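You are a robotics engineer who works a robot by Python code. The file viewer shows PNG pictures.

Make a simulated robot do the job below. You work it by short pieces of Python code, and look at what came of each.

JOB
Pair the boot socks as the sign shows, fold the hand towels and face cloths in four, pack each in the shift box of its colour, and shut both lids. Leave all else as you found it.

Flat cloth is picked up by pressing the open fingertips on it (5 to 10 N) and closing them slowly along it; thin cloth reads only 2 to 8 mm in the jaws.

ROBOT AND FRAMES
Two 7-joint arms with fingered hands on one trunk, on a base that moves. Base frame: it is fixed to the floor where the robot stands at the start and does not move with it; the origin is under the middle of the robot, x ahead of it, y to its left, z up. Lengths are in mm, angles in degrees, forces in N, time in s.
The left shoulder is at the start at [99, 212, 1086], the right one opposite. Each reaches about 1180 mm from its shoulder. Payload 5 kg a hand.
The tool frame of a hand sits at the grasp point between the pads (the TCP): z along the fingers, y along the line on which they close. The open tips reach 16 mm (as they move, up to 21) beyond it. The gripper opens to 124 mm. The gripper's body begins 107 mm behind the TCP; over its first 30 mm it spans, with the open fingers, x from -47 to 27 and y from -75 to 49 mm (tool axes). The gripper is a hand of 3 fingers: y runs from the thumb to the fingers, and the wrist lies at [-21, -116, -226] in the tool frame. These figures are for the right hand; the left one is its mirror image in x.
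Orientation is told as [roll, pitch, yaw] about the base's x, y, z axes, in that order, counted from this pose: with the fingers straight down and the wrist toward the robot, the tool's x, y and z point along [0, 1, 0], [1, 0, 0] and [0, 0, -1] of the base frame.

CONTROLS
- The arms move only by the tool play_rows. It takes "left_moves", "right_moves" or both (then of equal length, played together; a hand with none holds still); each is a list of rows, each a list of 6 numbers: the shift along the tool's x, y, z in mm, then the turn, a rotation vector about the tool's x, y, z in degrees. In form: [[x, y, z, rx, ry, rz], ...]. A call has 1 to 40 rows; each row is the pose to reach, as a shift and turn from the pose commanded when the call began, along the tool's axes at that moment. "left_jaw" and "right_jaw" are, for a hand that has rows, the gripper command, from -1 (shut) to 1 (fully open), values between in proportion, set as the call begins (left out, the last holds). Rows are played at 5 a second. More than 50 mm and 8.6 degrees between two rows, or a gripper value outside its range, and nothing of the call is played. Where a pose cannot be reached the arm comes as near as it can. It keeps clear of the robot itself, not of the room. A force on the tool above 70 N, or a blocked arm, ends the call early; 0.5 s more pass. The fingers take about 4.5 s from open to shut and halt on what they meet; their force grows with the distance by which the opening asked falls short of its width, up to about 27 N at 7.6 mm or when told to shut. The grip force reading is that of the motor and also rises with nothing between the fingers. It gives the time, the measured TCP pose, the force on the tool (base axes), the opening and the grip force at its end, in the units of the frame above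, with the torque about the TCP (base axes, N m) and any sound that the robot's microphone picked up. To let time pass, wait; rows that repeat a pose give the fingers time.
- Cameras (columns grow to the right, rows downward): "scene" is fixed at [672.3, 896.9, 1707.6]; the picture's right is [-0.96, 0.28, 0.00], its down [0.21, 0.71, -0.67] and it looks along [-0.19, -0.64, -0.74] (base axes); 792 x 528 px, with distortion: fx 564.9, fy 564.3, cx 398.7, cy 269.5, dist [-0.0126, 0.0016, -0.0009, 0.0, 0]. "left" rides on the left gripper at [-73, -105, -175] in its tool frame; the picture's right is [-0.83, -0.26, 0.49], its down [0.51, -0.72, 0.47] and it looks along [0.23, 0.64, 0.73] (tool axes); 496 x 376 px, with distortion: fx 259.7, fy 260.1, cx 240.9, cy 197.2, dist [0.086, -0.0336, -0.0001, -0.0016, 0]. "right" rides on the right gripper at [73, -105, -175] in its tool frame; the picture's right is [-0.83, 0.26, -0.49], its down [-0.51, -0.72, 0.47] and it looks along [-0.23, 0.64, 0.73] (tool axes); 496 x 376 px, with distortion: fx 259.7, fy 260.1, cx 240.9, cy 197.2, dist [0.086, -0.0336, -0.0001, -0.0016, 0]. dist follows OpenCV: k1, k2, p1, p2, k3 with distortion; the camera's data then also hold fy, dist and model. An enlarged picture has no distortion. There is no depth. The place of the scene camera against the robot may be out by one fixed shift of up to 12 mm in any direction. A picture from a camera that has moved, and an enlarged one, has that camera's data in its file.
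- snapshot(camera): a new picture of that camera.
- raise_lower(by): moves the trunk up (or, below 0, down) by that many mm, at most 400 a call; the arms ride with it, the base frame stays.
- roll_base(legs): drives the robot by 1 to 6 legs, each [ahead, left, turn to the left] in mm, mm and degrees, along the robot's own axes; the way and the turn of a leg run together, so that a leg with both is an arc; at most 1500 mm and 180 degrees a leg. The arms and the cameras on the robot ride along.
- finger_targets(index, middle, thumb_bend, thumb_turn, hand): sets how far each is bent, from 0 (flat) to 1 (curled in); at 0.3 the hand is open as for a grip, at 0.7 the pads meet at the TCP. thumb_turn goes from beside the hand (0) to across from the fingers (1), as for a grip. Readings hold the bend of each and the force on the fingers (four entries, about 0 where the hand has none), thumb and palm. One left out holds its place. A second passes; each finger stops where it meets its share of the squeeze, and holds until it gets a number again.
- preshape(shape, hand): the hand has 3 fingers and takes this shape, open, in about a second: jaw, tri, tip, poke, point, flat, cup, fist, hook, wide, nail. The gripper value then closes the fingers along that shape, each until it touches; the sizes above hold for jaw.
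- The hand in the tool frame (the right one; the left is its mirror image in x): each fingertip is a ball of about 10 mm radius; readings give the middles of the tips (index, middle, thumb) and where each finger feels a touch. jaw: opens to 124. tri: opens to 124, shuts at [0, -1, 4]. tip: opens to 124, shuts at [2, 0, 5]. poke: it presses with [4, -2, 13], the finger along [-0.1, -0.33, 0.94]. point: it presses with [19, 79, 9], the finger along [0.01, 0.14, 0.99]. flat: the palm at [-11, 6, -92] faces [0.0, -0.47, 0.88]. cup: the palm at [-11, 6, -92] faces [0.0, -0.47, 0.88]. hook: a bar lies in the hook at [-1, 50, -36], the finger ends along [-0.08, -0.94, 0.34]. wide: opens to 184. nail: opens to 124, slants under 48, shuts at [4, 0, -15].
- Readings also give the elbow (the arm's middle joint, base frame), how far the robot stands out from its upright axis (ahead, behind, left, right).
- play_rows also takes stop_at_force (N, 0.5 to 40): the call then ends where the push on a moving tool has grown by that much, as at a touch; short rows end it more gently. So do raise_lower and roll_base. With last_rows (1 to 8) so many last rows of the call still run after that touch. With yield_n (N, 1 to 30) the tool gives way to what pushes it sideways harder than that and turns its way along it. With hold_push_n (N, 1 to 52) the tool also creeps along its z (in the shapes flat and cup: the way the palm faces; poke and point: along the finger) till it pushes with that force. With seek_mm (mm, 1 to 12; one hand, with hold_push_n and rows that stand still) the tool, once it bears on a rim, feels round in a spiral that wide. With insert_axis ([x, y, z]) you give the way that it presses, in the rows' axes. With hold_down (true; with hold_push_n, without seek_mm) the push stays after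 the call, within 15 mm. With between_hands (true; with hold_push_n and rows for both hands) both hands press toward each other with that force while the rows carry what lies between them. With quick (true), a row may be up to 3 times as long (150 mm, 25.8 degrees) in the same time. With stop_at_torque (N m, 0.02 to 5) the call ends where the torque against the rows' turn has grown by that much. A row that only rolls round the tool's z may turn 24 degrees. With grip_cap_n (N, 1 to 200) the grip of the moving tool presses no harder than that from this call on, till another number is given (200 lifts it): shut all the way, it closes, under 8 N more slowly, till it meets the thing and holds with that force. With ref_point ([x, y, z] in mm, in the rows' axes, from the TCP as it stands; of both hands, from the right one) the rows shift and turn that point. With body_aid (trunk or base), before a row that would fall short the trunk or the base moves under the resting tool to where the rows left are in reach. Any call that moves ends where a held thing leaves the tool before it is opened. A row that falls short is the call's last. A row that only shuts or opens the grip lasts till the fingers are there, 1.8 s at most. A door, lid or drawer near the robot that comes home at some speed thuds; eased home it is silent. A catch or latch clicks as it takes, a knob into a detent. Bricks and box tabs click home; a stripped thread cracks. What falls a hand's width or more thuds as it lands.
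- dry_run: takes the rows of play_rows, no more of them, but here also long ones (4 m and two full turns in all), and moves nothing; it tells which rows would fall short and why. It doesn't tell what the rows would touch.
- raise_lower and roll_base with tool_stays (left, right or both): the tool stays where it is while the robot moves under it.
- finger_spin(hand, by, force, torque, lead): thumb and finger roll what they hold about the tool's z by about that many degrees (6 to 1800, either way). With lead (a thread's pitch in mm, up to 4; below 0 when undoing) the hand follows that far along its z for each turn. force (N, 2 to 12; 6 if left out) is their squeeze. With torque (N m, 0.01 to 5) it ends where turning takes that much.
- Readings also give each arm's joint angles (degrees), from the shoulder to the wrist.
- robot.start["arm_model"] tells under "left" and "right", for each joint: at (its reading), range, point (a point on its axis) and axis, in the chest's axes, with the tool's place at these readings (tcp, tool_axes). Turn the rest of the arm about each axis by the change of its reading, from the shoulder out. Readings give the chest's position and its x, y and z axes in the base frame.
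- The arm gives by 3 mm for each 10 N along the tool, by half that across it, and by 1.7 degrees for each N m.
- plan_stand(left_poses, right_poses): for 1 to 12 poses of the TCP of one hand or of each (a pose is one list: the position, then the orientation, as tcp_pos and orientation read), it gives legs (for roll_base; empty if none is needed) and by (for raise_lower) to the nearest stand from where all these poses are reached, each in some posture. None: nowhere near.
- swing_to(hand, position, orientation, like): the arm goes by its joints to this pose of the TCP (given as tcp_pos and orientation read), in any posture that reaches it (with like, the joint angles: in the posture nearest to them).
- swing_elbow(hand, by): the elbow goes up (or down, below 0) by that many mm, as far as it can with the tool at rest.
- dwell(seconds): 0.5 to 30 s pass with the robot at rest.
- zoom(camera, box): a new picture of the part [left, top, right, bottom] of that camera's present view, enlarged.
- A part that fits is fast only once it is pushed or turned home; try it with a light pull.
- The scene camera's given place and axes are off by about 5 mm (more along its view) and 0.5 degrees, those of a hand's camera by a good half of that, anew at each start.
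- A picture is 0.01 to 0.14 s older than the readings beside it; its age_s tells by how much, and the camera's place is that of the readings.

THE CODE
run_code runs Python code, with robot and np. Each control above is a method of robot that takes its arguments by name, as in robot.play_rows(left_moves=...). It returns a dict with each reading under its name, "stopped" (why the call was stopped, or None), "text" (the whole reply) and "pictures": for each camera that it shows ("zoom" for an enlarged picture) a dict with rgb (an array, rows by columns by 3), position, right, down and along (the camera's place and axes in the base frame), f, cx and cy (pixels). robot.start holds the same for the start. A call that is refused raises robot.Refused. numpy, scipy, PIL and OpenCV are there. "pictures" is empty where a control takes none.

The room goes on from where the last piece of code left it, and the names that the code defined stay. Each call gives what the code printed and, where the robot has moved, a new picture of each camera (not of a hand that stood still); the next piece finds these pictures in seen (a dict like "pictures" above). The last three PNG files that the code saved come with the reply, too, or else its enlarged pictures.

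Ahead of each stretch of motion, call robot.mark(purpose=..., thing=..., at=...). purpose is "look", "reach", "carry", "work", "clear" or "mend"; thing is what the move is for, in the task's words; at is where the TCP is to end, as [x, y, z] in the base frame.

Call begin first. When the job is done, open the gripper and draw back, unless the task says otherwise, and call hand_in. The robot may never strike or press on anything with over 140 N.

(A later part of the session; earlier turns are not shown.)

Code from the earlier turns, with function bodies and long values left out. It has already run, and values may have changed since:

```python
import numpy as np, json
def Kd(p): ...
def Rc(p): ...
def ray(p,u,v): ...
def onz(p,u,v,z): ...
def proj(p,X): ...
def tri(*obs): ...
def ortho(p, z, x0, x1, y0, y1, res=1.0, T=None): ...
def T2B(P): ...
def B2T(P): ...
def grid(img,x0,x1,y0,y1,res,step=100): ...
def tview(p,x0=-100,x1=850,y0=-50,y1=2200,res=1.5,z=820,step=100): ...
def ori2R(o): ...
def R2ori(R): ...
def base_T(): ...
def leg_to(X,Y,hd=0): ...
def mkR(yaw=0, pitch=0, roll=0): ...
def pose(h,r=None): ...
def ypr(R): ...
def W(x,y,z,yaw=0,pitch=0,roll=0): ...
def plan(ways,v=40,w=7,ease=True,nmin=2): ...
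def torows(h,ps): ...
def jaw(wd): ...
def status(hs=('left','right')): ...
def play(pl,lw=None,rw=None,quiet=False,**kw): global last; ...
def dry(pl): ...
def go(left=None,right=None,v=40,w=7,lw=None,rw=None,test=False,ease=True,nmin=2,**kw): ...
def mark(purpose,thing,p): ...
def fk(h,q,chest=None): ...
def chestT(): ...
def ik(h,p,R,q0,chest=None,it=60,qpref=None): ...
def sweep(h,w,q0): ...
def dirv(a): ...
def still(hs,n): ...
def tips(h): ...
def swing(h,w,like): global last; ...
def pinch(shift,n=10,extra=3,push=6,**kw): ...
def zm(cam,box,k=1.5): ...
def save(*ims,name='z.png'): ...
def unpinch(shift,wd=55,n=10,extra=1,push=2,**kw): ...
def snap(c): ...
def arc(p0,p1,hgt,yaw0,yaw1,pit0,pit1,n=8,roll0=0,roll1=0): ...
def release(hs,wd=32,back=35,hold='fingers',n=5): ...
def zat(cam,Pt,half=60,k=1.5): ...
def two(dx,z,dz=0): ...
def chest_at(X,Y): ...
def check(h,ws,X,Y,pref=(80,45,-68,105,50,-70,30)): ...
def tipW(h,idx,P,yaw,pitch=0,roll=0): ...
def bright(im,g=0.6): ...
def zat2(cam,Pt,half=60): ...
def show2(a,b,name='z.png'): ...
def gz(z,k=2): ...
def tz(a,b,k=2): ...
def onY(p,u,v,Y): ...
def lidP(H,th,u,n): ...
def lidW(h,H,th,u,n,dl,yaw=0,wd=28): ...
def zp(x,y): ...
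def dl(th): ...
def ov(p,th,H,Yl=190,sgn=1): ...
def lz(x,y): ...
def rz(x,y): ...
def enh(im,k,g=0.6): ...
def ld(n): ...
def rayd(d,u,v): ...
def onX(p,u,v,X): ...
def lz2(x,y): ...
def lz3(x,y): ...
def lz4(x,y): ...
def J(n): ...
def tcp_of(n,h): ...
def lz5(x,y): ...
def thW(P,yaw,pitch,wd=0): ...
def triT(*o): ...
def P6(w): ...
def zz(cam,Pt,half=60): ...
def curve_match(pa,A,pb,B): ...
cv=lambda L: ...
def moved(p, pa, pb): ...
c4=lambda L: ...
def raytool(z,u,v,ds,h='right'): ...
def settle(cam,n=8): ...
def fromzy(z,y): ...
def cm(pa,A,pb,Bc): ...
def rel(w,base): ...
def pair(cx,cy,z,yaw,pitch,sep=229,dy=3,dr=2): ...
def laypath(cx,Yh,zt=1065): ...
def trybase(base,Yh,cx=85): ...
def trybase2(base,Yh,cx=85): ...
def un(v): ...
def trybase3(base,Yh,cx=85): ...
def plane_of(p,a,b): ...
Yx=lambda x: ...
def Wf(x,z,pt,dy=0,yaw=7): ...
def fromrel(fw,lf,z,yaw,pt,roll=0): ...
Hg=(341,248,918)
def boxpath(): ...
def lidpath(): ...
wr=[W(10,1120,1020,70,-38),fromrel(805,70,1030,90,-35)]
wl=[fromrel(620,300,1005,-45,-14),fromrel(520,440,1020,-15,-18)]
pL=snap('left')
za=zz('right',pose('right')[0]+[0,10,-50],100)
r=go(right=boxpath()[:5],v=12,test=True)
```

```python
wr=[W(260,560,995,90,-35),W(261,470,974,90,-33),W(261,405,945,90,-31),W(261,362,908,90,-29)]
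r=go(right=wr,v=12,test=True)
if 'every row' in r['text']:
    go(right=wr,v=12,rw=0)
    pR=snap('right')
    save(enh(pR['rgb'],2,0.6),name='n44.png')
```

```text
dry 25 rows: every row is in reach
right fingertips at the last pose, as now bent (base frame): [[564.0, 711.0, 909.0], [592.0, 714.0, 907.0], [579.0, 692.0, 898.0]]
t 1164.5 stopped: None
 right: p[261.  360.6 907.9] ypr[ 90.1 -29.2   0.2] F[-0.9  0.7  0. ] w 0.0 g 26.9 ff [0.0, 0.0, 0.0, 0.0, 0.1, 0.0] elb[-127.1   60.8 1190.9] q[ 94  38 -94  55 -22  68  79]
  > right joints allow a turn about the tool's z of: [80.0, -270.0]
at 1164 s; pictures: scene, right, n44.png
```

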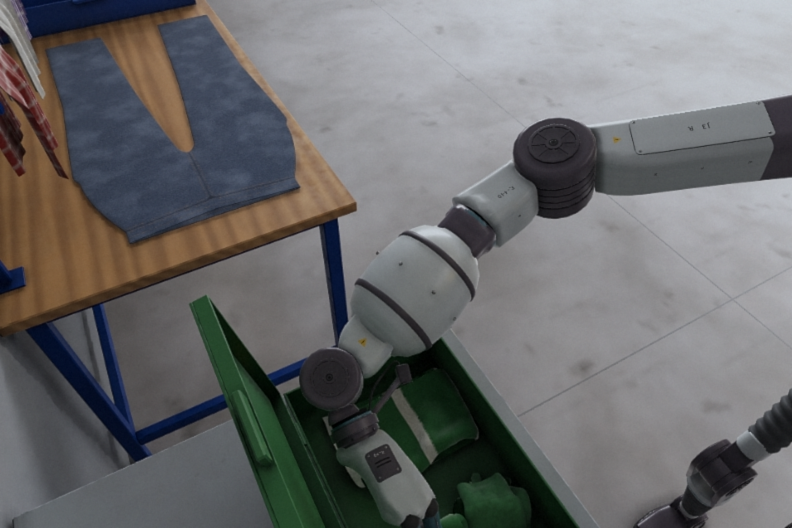

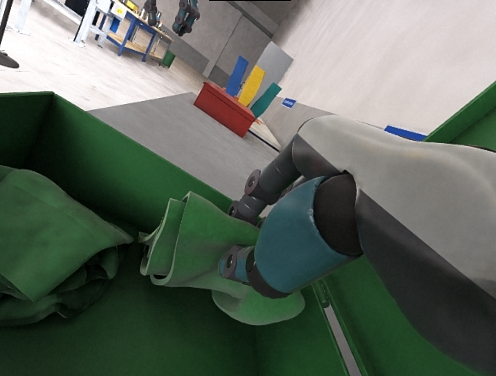

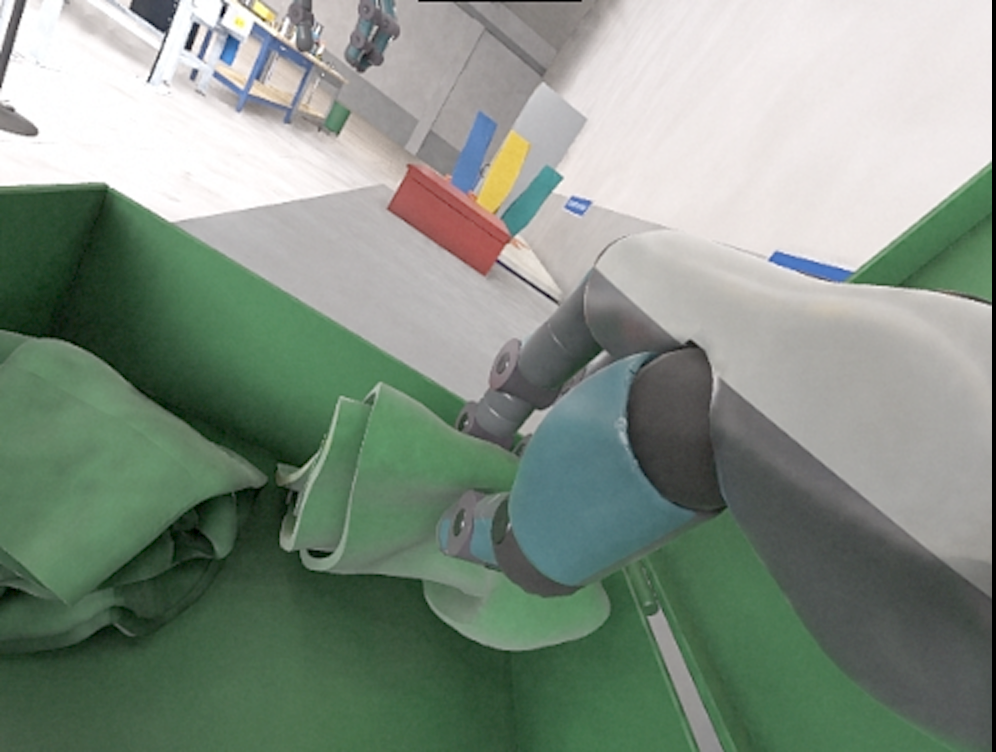

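```python
za=robot.zoom(camera='right',box=[110,185,250,300])['pictures']['zoom']
save(enh(za['rgb'],2,0.6),tview(pR,40,380,250,480,0.45,z=826,step=50),name='n45.png')
for nm,uv,z in [('back-left floor corner',(256,325),826),('front-left floor',(25,168),826),('front-left rim',(53,92),913),('sock tip',(132,241),845),('sock near',(33,300),865)]:
    print(nm,B2T(onz(pR,*uv,z)).round(0))
print(B2T(pR['position']))
```

```text
back-left floor corner [333. 385. 826.]
front-left floor [ 57. 443. 826.]
front-left rim [ 60. 437. 913.]
sock tip [181. 391. 845.]
sock near [159. 292. 865.]
[ 189.1  183.8 1011.1]
at 1164 s; pictures: n45.png
```

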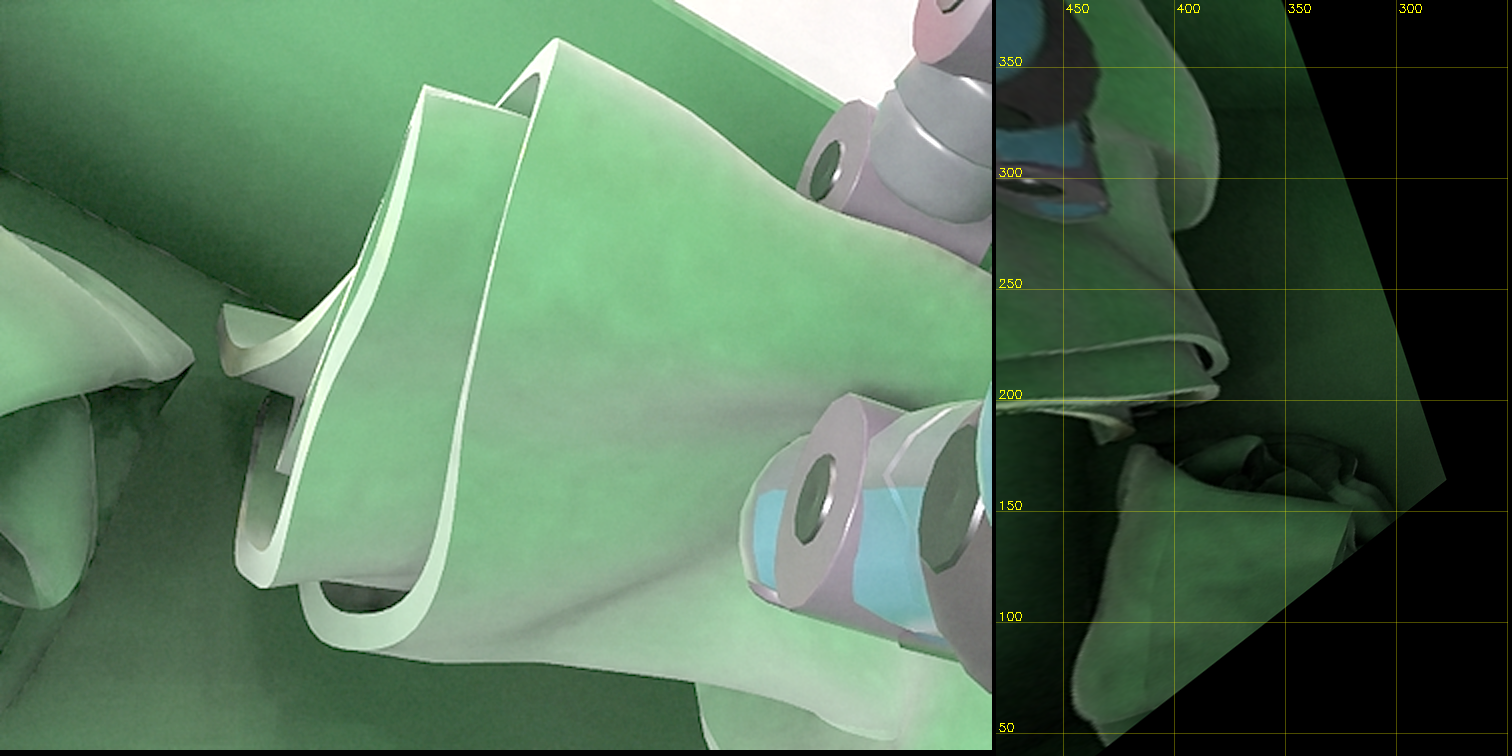

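```python
wr=[W(260,336,899,90,-29),W(260,314,878,90,-30),W(260,304,863,90,-31)]
r=go(right=wr,v=8,test=True)
if 'every row' in r['text']:
    go(right=wr,v=8,rw=0)
    pR=snap('right'); pS=snap('scene')
    zs=robot.zoom(camera='scene',box=[270,330,560,528])['pictures']['zoom']
    save(enh(pR['rgb'],2,0.6),enh(zs['rgb'],2,0.6),name='n46.png')
```

```text
dry 11 rows: every row is in reach
right fingertips at the last pose, as now bent (base frame): [[576.0, 655.0, 864.0], [603.0, 658.0, 863.0], [590.0, 636.0, 853.0]]
t 1167.0 stopped: None
 right: p[259.7 303.7 863.4] ypr[ 90.  -30.6  -0.3] F[-0.8  0.8  0.4] w 0.0 g 27.3 ff [0.0, 0.0, 0.0, 0.0, 0.1, 0.0] elb[-131.8   67.  1162.1] q[ 90  37 -92  45 -20  75  72]
  > right joints allow a turn about the tool's z of: [90.0, -30.0]
at 1167 s; pictures: scene, right
```

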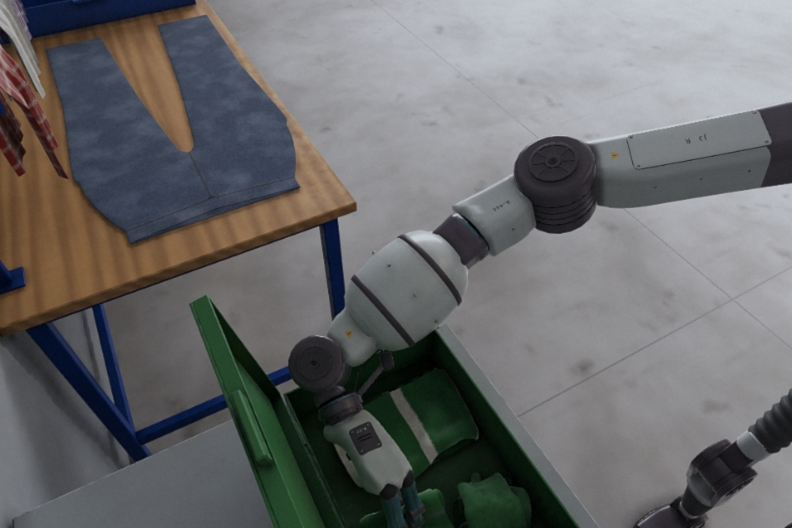

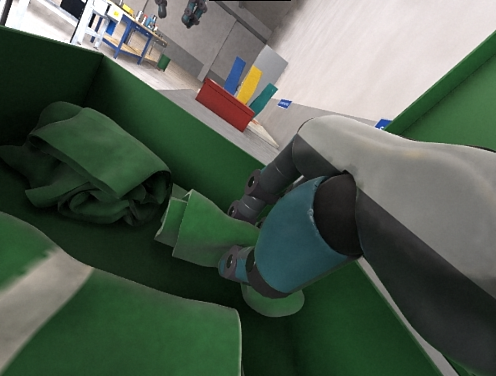

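View /workdir/runs/start0/n46.png

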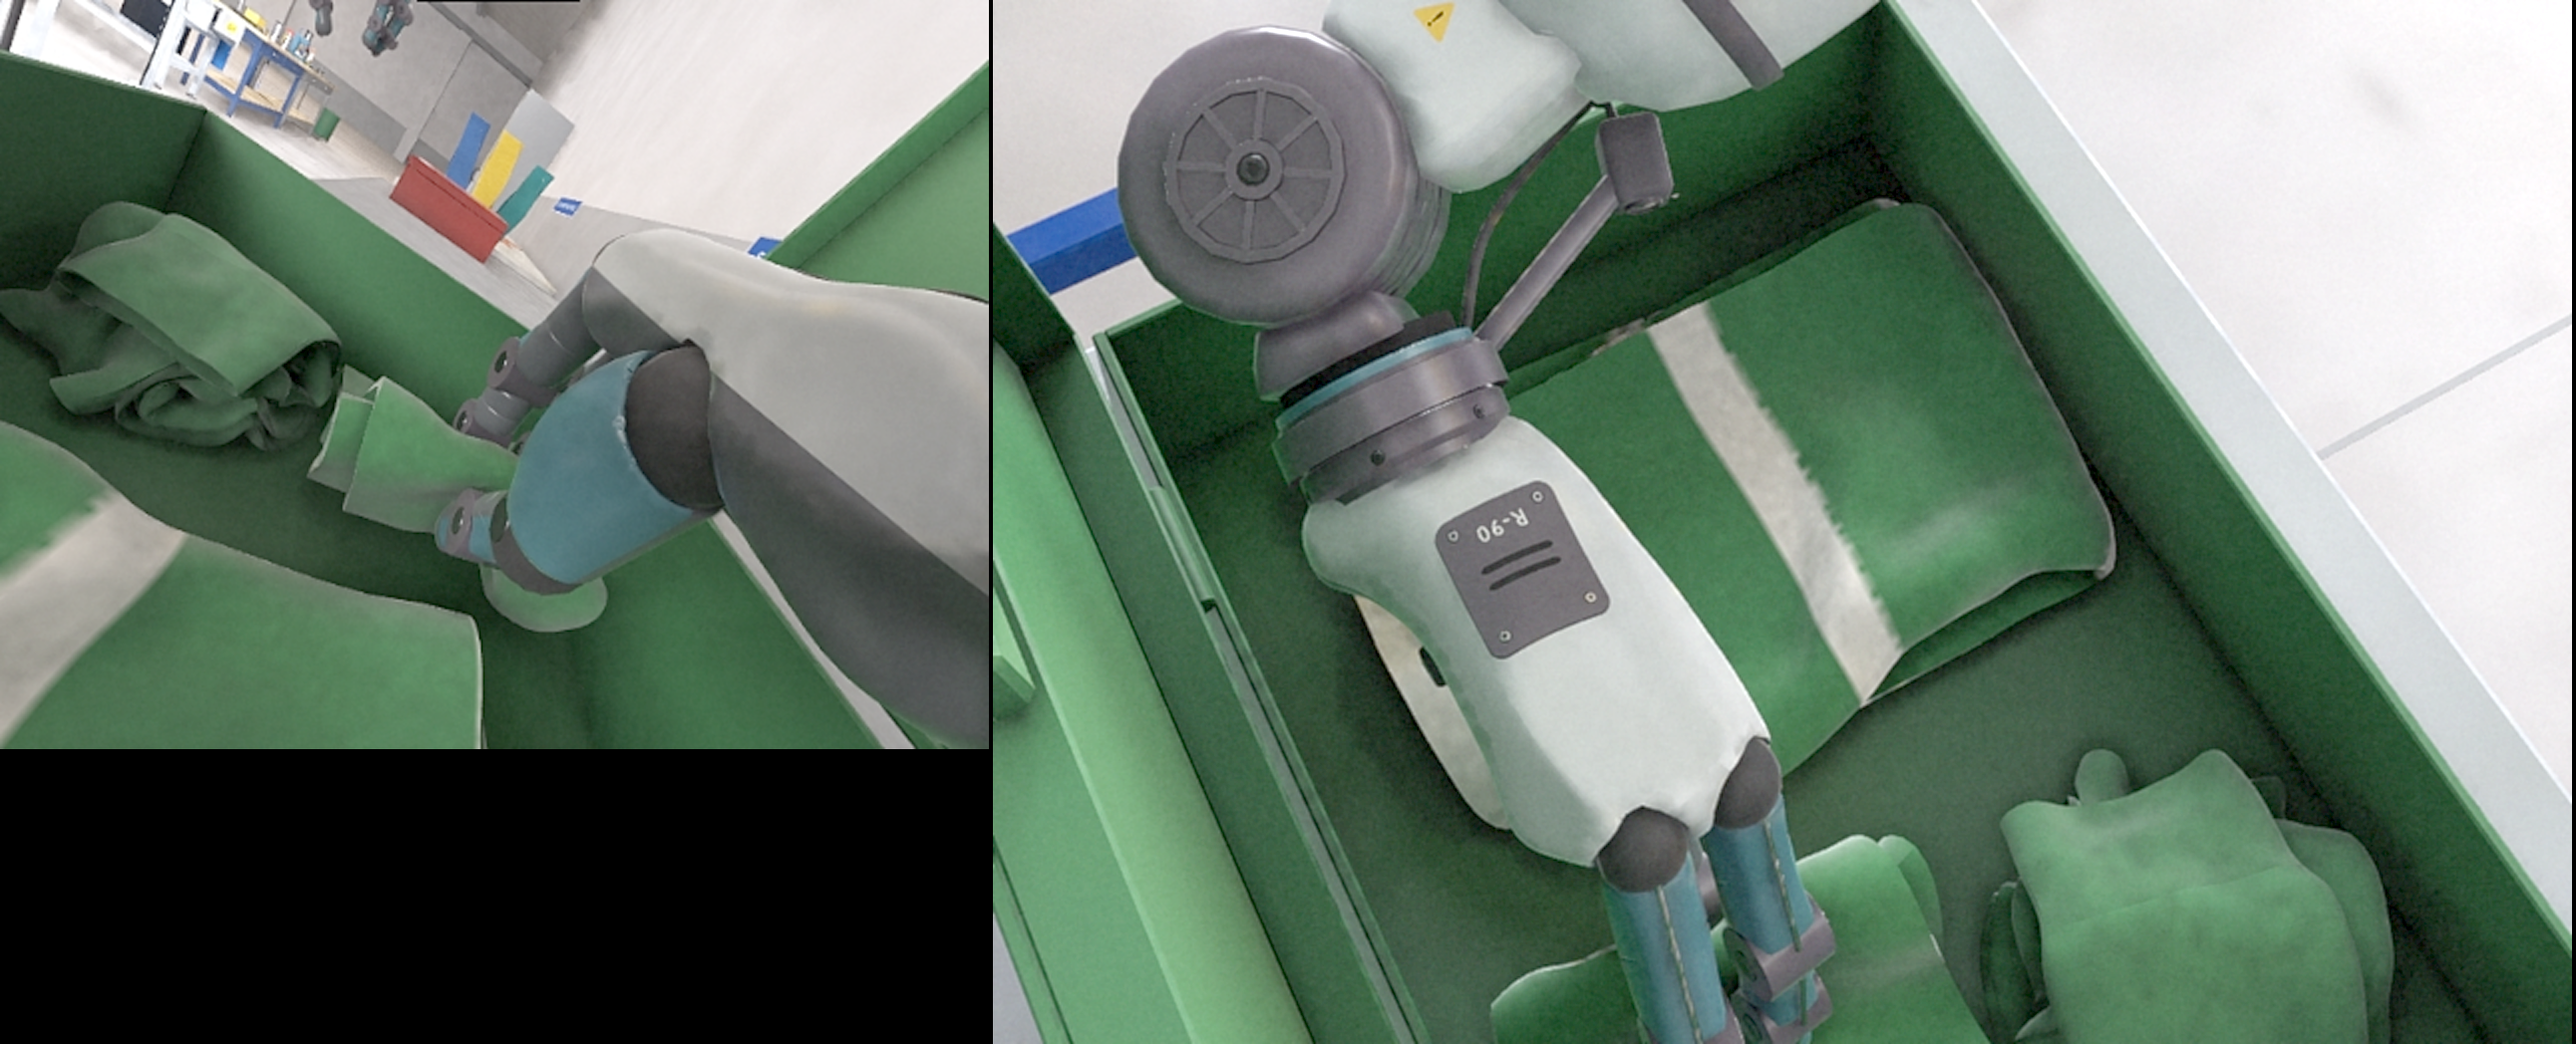

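```python
p,R=pose('right')
rows=[(p+np.array([0,0,0.5*(i+1)]),mkR(90,-31+1.2*(i+1),0)) for i in range(5)]
rows+=[W(260,304-a,866+b,90,pt) for a,b,pt in ((4,5,-24),(11,15,-23),(19,28,-21),(26,44,-18),(30,64,-14),(30,88,-8),(26,112,-2),(20,132,4),(16,142,8))]
pl={'right':rows}; r=dry(pl)
if 'every row' in r['text']:
    mark('clear','green face cloth',rows[-1][0])
    play(pl,rw=26)
    pR=snap('right'); pS=snap('scene')
    save(enh(pR['rgb'],2,0.6),enh(tview(pR,40,380,200,480,0.45,z=840,step=50),1,0.6),name='n47.png')
```

```text
dry 14 rows: every row is in reach
right fingertips at the last pose, as now bent (base frame): [[580.0, 637.0, 1001.0], [608.0, 640.0, 1002.0], [595.0, 615.0, 1006.0]]
t 1170.4 stopped: None
 right: p[ 260.4  287.2 1007.7] ypr[89.7  7.8 -0.1] F[-0.5  0.4 -0.1] w 25.7 g 0.1 ff [0.1, 0.0, 0.0, 0.1, 0.1, 0.1] elb[-121.    45.2 1343.8] q[ 118   39 -112   69  -49   65  106]
  > right joints allow a turn about the tool's z of: [50.0, -300.0]
at 1170 s; pictures: scene, right, n47.png
```

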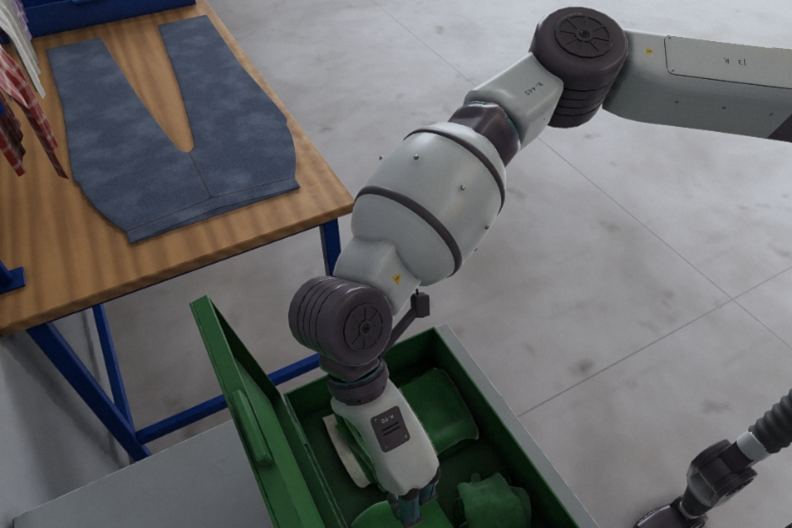

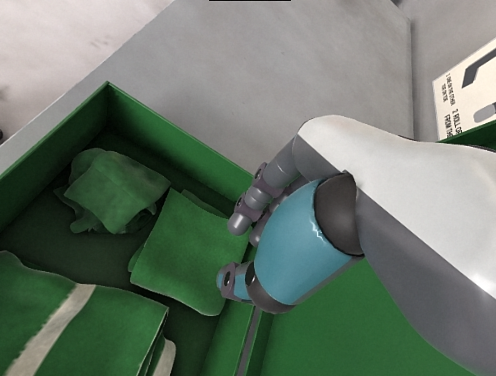

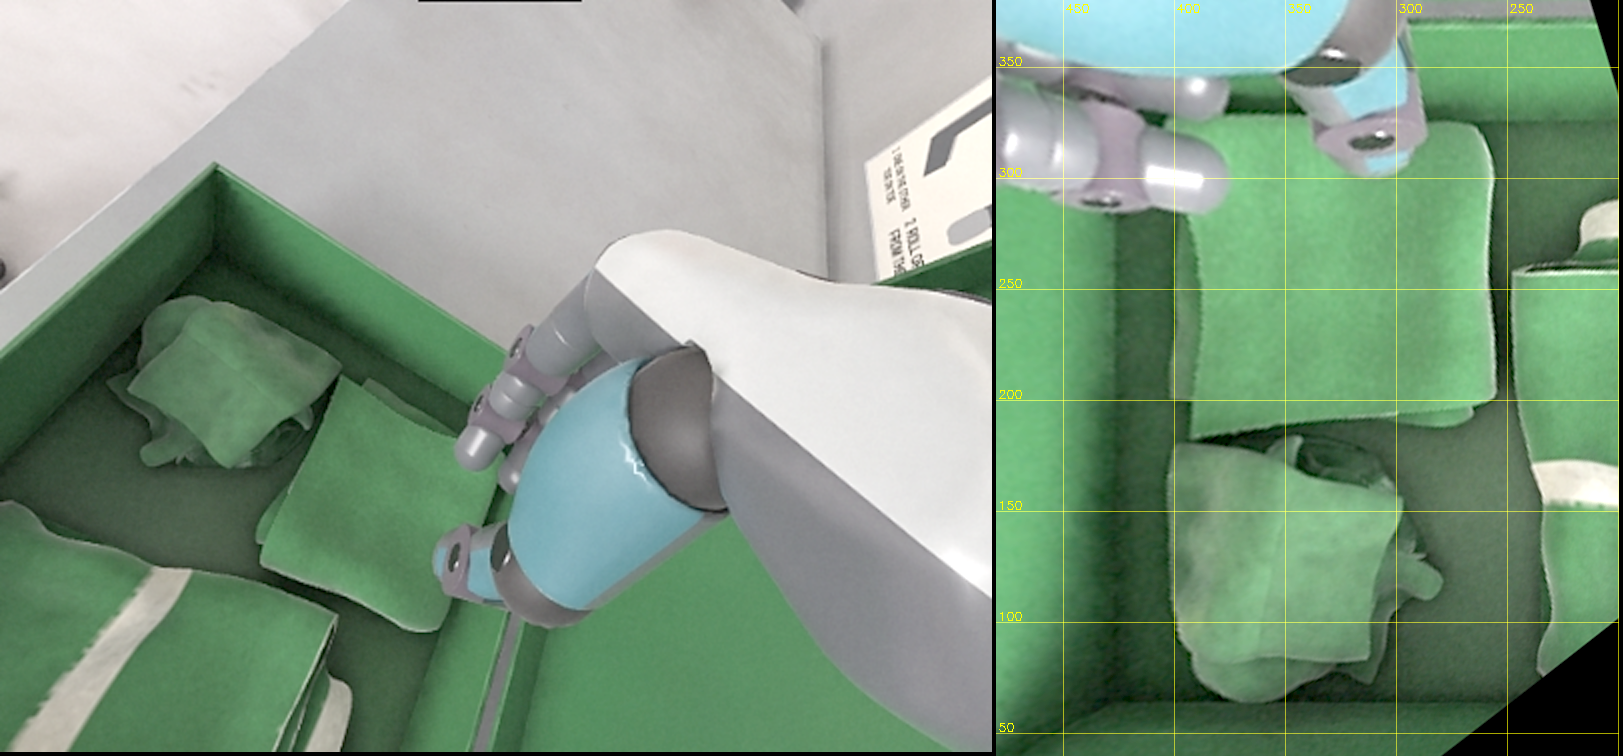

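```python
za=robot.zoom(camera='right',box=[100,170,290,325])['pictures']['zoom']
zb=robot.zoom(camera='right',box=[120,175,230,260])['pictures']['zoom']
save(enh(za['rgb'],1.9,0.7),enh(zb['rgb'],1.9,0.7),name='n48.png')
```

```text
at 1170 s; pictures: n48.png
```

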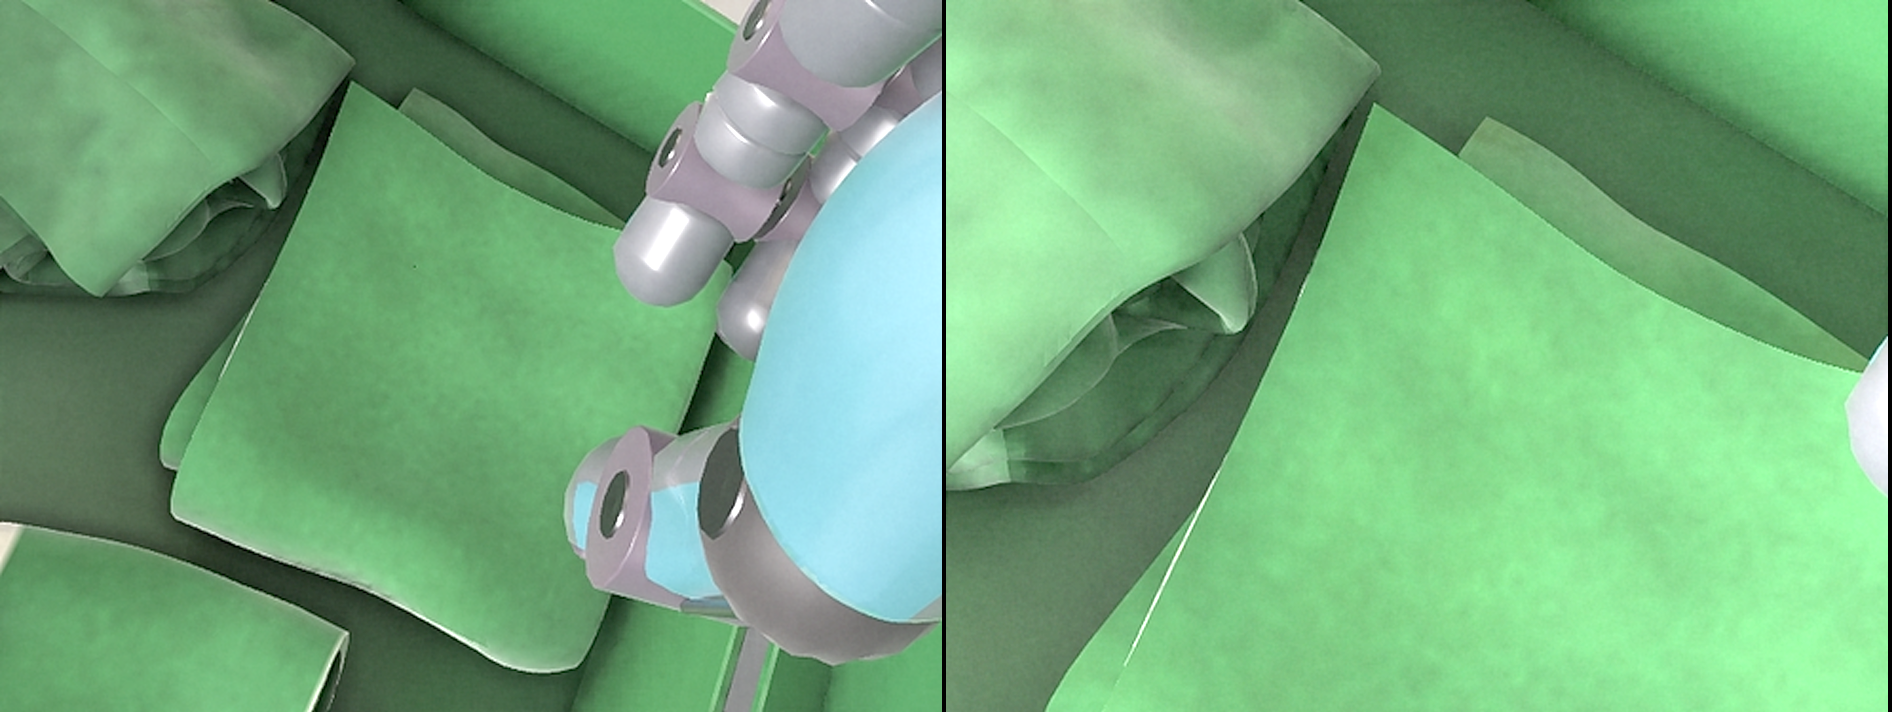

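```python
wr=[W(235,275,1075,50,10),W(235,255,1170,0,12)]
r=go(right=wr+[W(300,248,1262,0,10),lidW('right',Hg,100,335,-22,0,wd=46),lidW('right',Hg,100,272,-22,0,wd=46)]+[lidW('right',Hg,th,272,-10,0,wd=46) for th in (85,70,55,40)]+[lidW('right',Hg,th,289,-4,dl,wd=40) for th,dl in ((25,3),(10,8),(-3,12))],test=True)
if 'every row' in r['text']:
    mark('reach','lid of the green box',[390,248,1195])
    go(right=wr,v=30,rw=46)
    pR1=snap('right'); pS=snap('scene')
    za=zz('right',[255,330,845],70)
    save(enh(pR1['rgb'],2,0.6),enh(za['rgb'],2,0.7),name='n49.png')
```

```text
dry 36 rows: right hand would fall short: row 11, 12, 13, 14, 15, 16, 17, 18, 19, 20, 21, 22, 23, 24, 25, 26, 27, 28 (row 11: joint 6, 7 at its end (1 is at the shoulder); short by 4.0 mm and 2.0 degrees; another posture of the arm reaches the last pose; with body_aid the robot looks for a place from which the rows are in reach)
right fingertips at the last pose, as now bent (base frame): [[407.0, 556.0, 952.0], [412.0, 533.0, 952.0], [400.0, 546.0, 905.0]]
at 1170 s; pictures: scene
```

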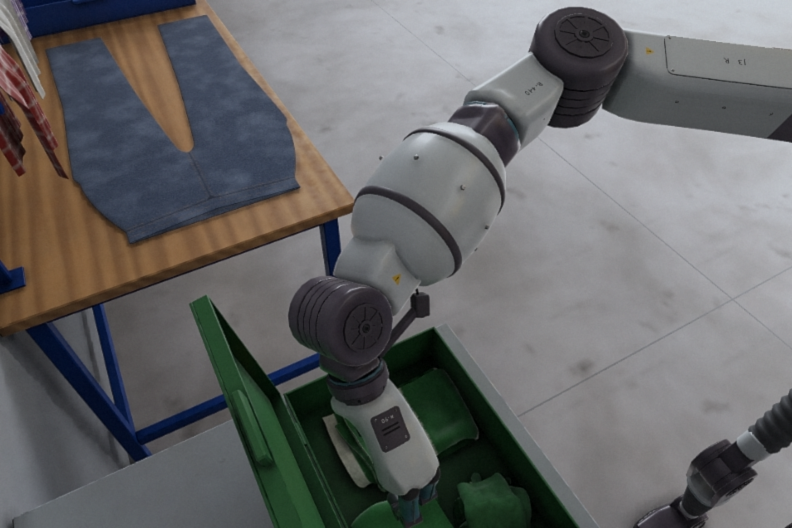

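```python
def lidway(): return [lidW('right',Hg,100,335,-22,0,wd=46),lidW('right',Hg,100,272,-22,0,wd=46)]+[lidW('right',Hg,th,272,-10,0,wd=46) for th in (85,70,55,40)]+[lidW('right',Hg,th,289,-4,dl,wd=40) for th,dl in ((25,3),(10,8),(-3,12))]
cands={}
for pt in (-20,-30,-40,-50):
  for yw in (35,20):
    cands[(pt,yw)]=[W(235,285,1055,70,pt*0.6),W(228,265,1115,yw,pt),W(232,252,1185,-5,pt*0.6),W(290,248,1262,0,5)]
for k,c in cands.items():
    pl=plan({'right':c+lidway()},40,7,True,2); N=len(pl['right']); idx=np.unique(np.linspace(0,N-1,min(N,40)).astype(int))
    r=robot.dry_run(right_moves=torows('right',[pl['right'][i] for i in idx])); print(k,N,r['text'].split('\n')[0][:200])
```

```text
(-20, 35) 38 right hand would fall short: row 15, 16, 17, 18, 19, 20, 21, 22, 23, 24, 25, 26, 27, 28, 29, 30 (row 15: joint 5, 7 at its end (1 is at the shoulder); short by 15.0 mm and 8.0 degrees; another posture
(-20, 20) 38 right hand would fall short: row 15, 16, 17, 18, 19, 20, 21, 22, 23, 24, 25, 26, 27, 28, 29, 30 (row 15: joint 5, 7 at its end (1 is at the shoulder); short by 22.0 mm and 8.0 degrees; another posture
(-30, 35) 40 every row is in reach
(-30, 20) 40 every row is in reach
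(-40, 35) 42 every row is in reach
(-40, 20) 42 every row is in reach
(-50, 35) 44 every row is in reach
(-50, 20) 44 every row is in reach
at 1170 s; pictures: scene
```

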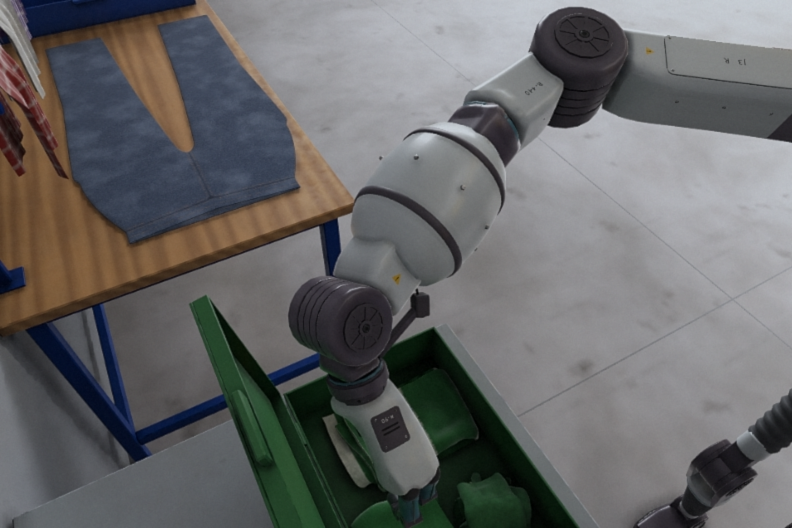

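```python
mark('reach','lid of the green box',[390,248,1195])
go(right=cands[(-40,35)],v=35,w=7,rw=46)
pR1=snap('right'); pS=snap('scene')
za=zz('right',[255,330,845],50); zt1=zz('right',[400,246,1200],70)
save(enh(za['rgb'],1.9,0.7),enh(zt1['rgb'],1.9,0.7),name='n50.png')
```

```text
t 1175.6 stopped: None
 right: p[ 290.7  247.6 1261.5] ypr[0.2 5.2 0.3] F[-0.7 -0.5 -0.1] w 44.9 g 0.0 ff [0.0, 0.1, 0.0, 0.0, 0.0, 0.1] elb[-196.3   19.8 1500.9] q[ 145   43 -121   83   97  -61   37]
  > right joints allow a turn about the tool's z of: [120.0, -110.0]
at 1176 s; pictures: scene, right, n50.png
```

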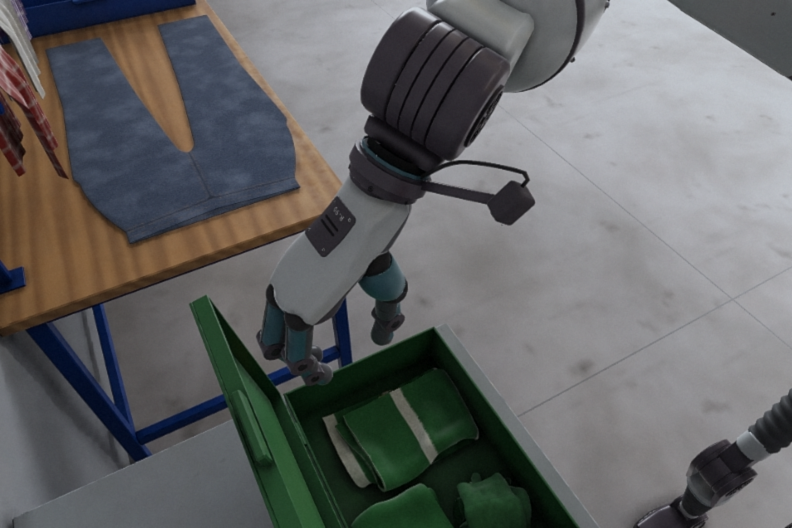

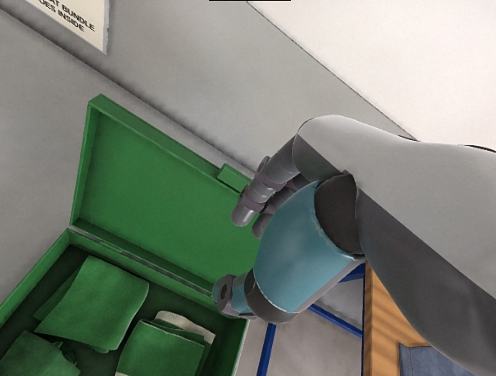

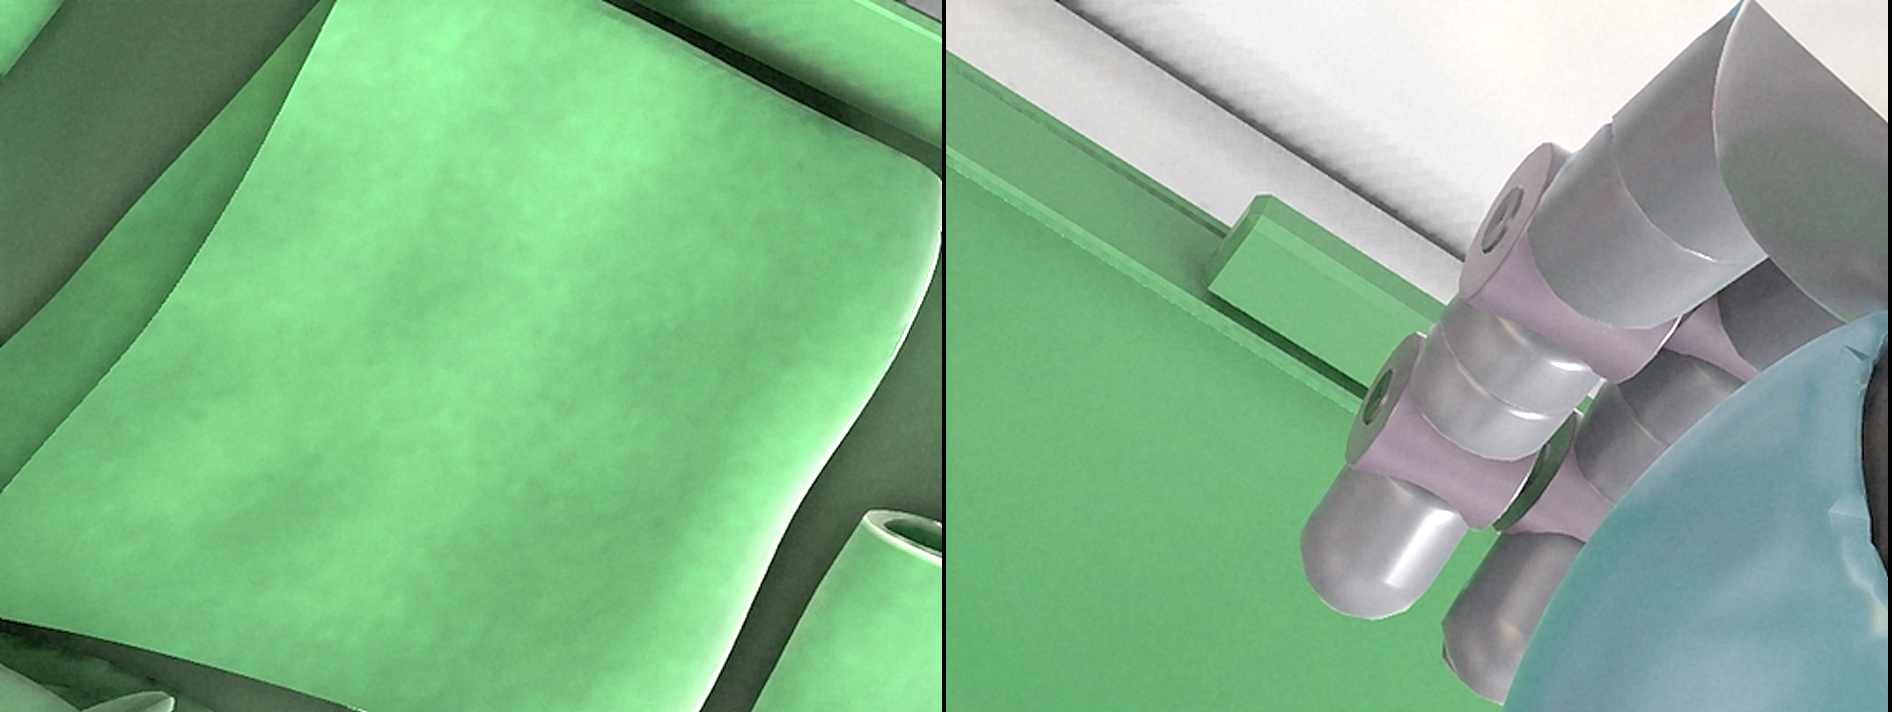

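```python
za=robot.zoom(camera='right',box=[0,235,186,376])['pictures']['zoom']
save(enh(za['rgb'],2,0.7),ov(pR1,100,Hg,Yl=196)[200:1000,100:1000],name='n51.png')
```

```text
at 1176 s; pictures: n51.png
```

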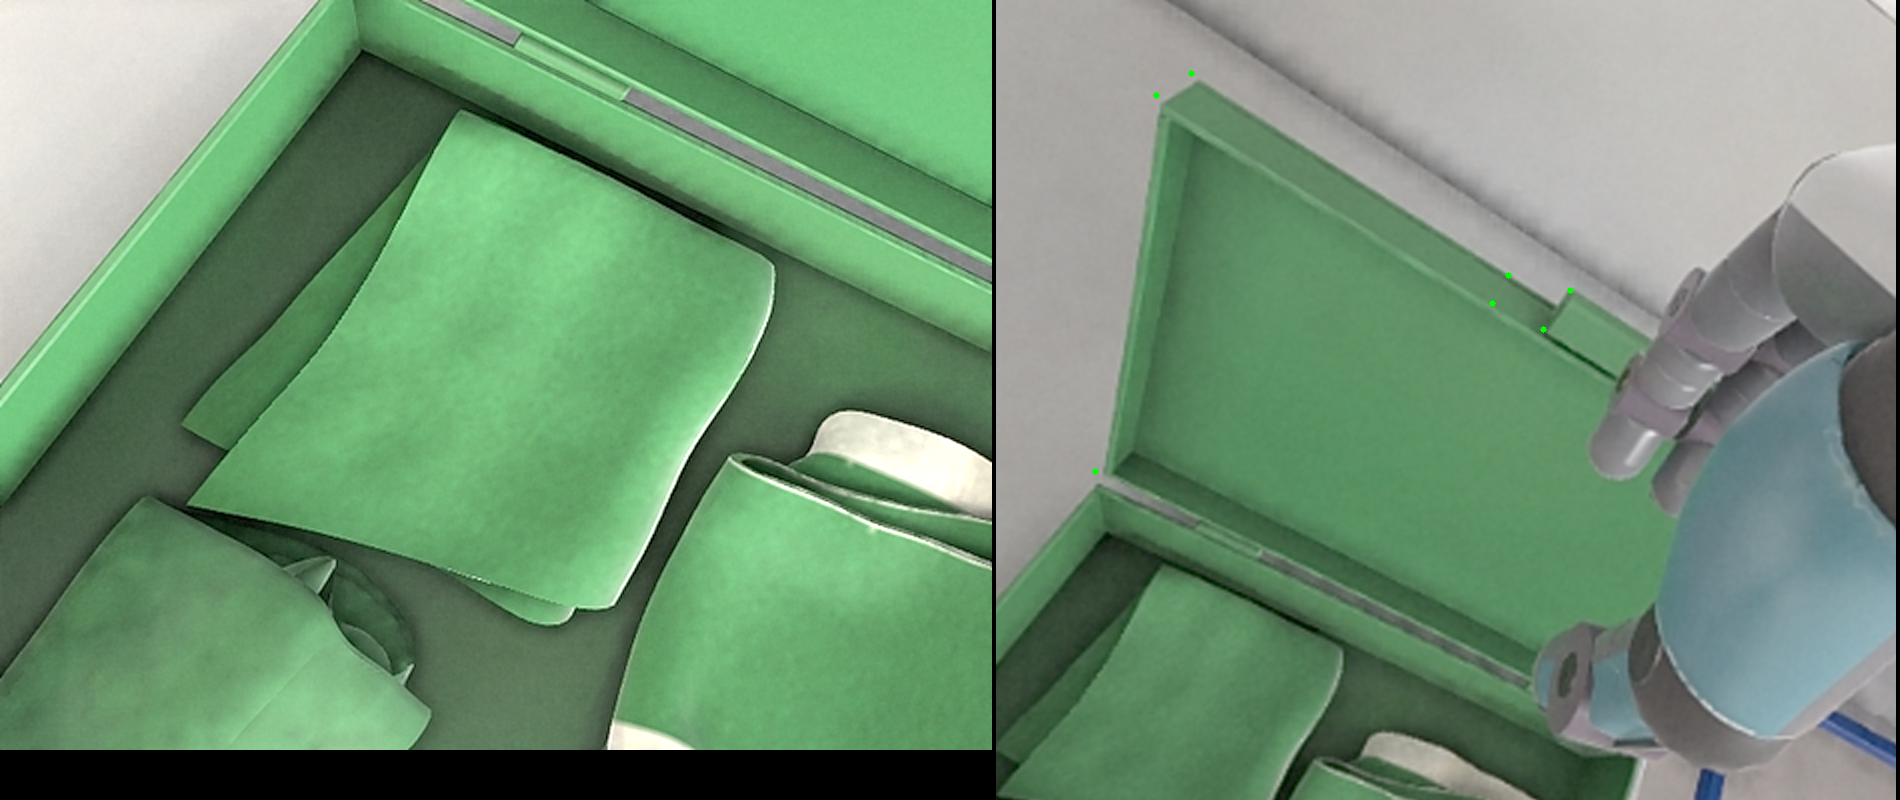

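```python
print('crease free corner',triT((za,230,56),(pR,252.3,228.2)))
print('L1 corner',triT((za,94,253),(pR,170.5,188)))
print('L2 corner',triT((za,91,213),(pR,183,189.5)))
print('spine hem end',triT((za,308,302),(pR,131,282)))
print('spine crease end',triT((za,386,133),(pR,217,315)))
```

```text
crease free corner (array([320.2, 389.8, 861.3]), [0.9, 0.9])
L1 corner (array([184.7, 388.6, 844.9]), [0.5, 0.5])
L2 corner (array([202.6, 407.2, 825.3]), [1.3, 1.3])
spine hem end (array([203.5, 255.4, 843.4]), [0.3, 0.3])
spine crease end (array([324.3, 263. , 834.7]), [0.9, 0.9])
at 1176 s; pictures: none, as the robot has not moved
```

```python
w1=lidW('right',Hg,100,338,-21,0,wd=45); w2=lidW('right',Hg,100,312,-21,0,wd=45)
print(w1[0],w2[0])
go(right=[W(365,248,1262,0,9),w1,w2],v=25)
pR2=snap('right'); zt2=zz('right',[400,246,1200],70)
def lidc(P,H=Hg,th=100):
    a=np.radians(th); d=np.array(P)-H; return np.array([d@[-np.cos(a),0,np.sin(a)],d@[np.sin(a),0,np.cos(a)],d[1]]).round(1)
print([lidc(t) for t in tips('right')])
save(enh(zt2['rgb'],1.9,0.7),ov(pR2,100,Hg,Yl=190)[200:1000,100:1000],name='n52.png')
```

```text
[ 411.7  248.  1252.8] [ 407.2  248.  1227.2]
t 1177.7 stopped: None
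 right: p[ 406.9  247.2 1227.2] ypr[-0.1 10.2 -0.1] F[-0.5 -0.4 -0.8] w 44.9 g 0.1 ff [0.1, 0.1, 0.1, 0.0, 0.1, 0.0] elb[ -98.3  125.1 1454. ] q[ 132   28 -117   51  106  -65   19]
  > right joints allow a turn about the tool's z of: [70.0, -40.0]
[array([310.9,  44.9,   7.1]), array([310.9,  44. , -17.6]), array([312.3, -22. ,  -0.5])]
at 1178 s; pictures: scene, right, n52.png
```

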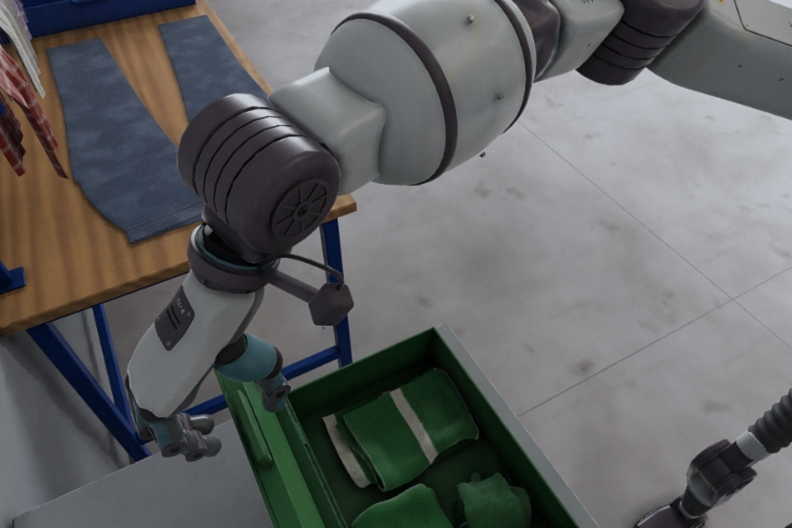

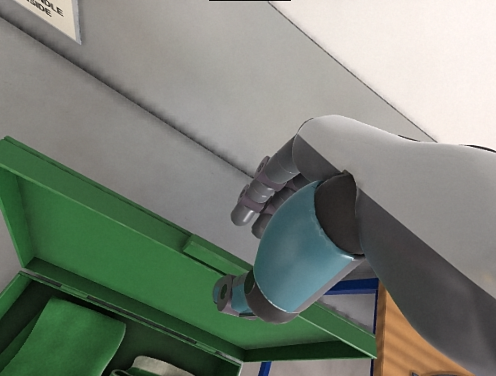

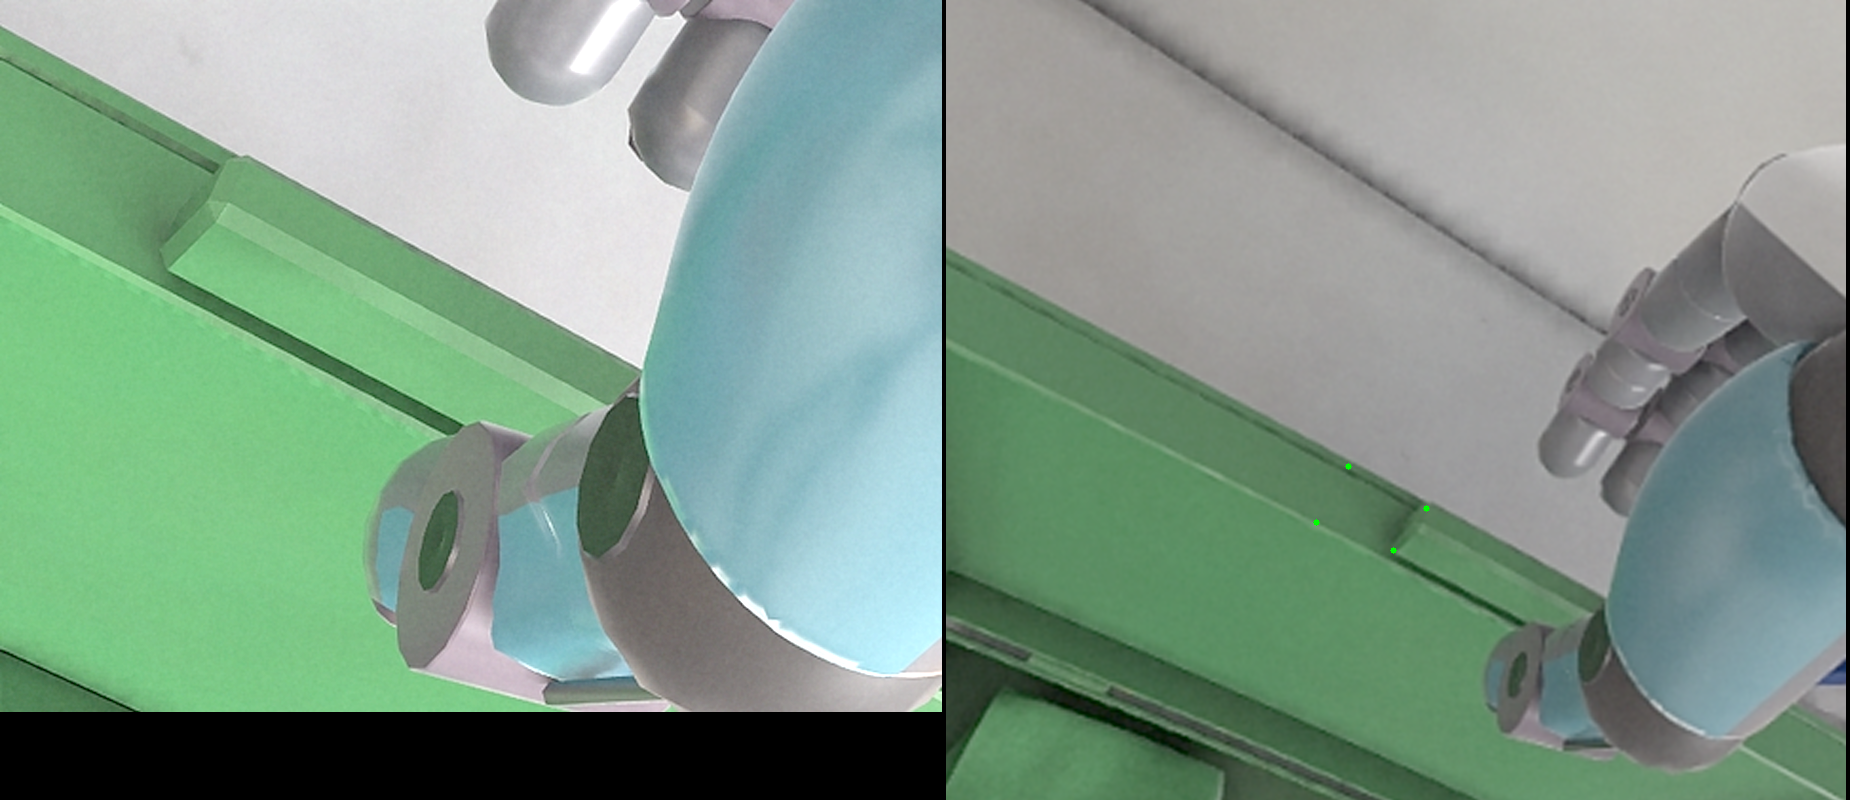

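```python
for nm,a,b in [('base inner',(1210,290),(168,270)),('top inner',(1258,222),(222,205)),('top outer',(1268,196),(243,157))]:
    X,e=triT((zt1,(a[0]-946)/1.9,a[1]/1.9),(zt2,b[0]/1.9,b[1]/1.9)); print(nm,X,e,lidc(X))
for nm,a,b in [('lid corner outer',(101,94),(7,137)),('lid corner rim',(89,102),(-2,146)),('hinge corner box',(68,229),(22,269))]:
    X,e=triT((pR1,*a),(pR2,*b)); print(nm,X,e,lidc(X))
```

```text
base inner [ 394.7  285.1 1190.5] [0.6, 0.6] [277.7   5.6  37.1]
top inner [ 400.5  285.4 1207.2] [0.7, 0.7] [295.1   8.4  37.4]
top outer [ 407.4  285.7 1206.6] [0.6, 0.6] [295.7  15.3  37.7]
lid corner outer [ 412.7  441.7 1185.1] [0.7, 0.7] [275.5  24.2 193.7]
lid corner rim [ 410.   452.8 1163.6] [0.0, 0.0] [253.9  25.3 204.8]
hinge corner box [340.5 442.9 892.2] [1.4, 1.4] [-25.5   4.  194.9]
at 1178 s; pictures: none, as the robot has not moved
```

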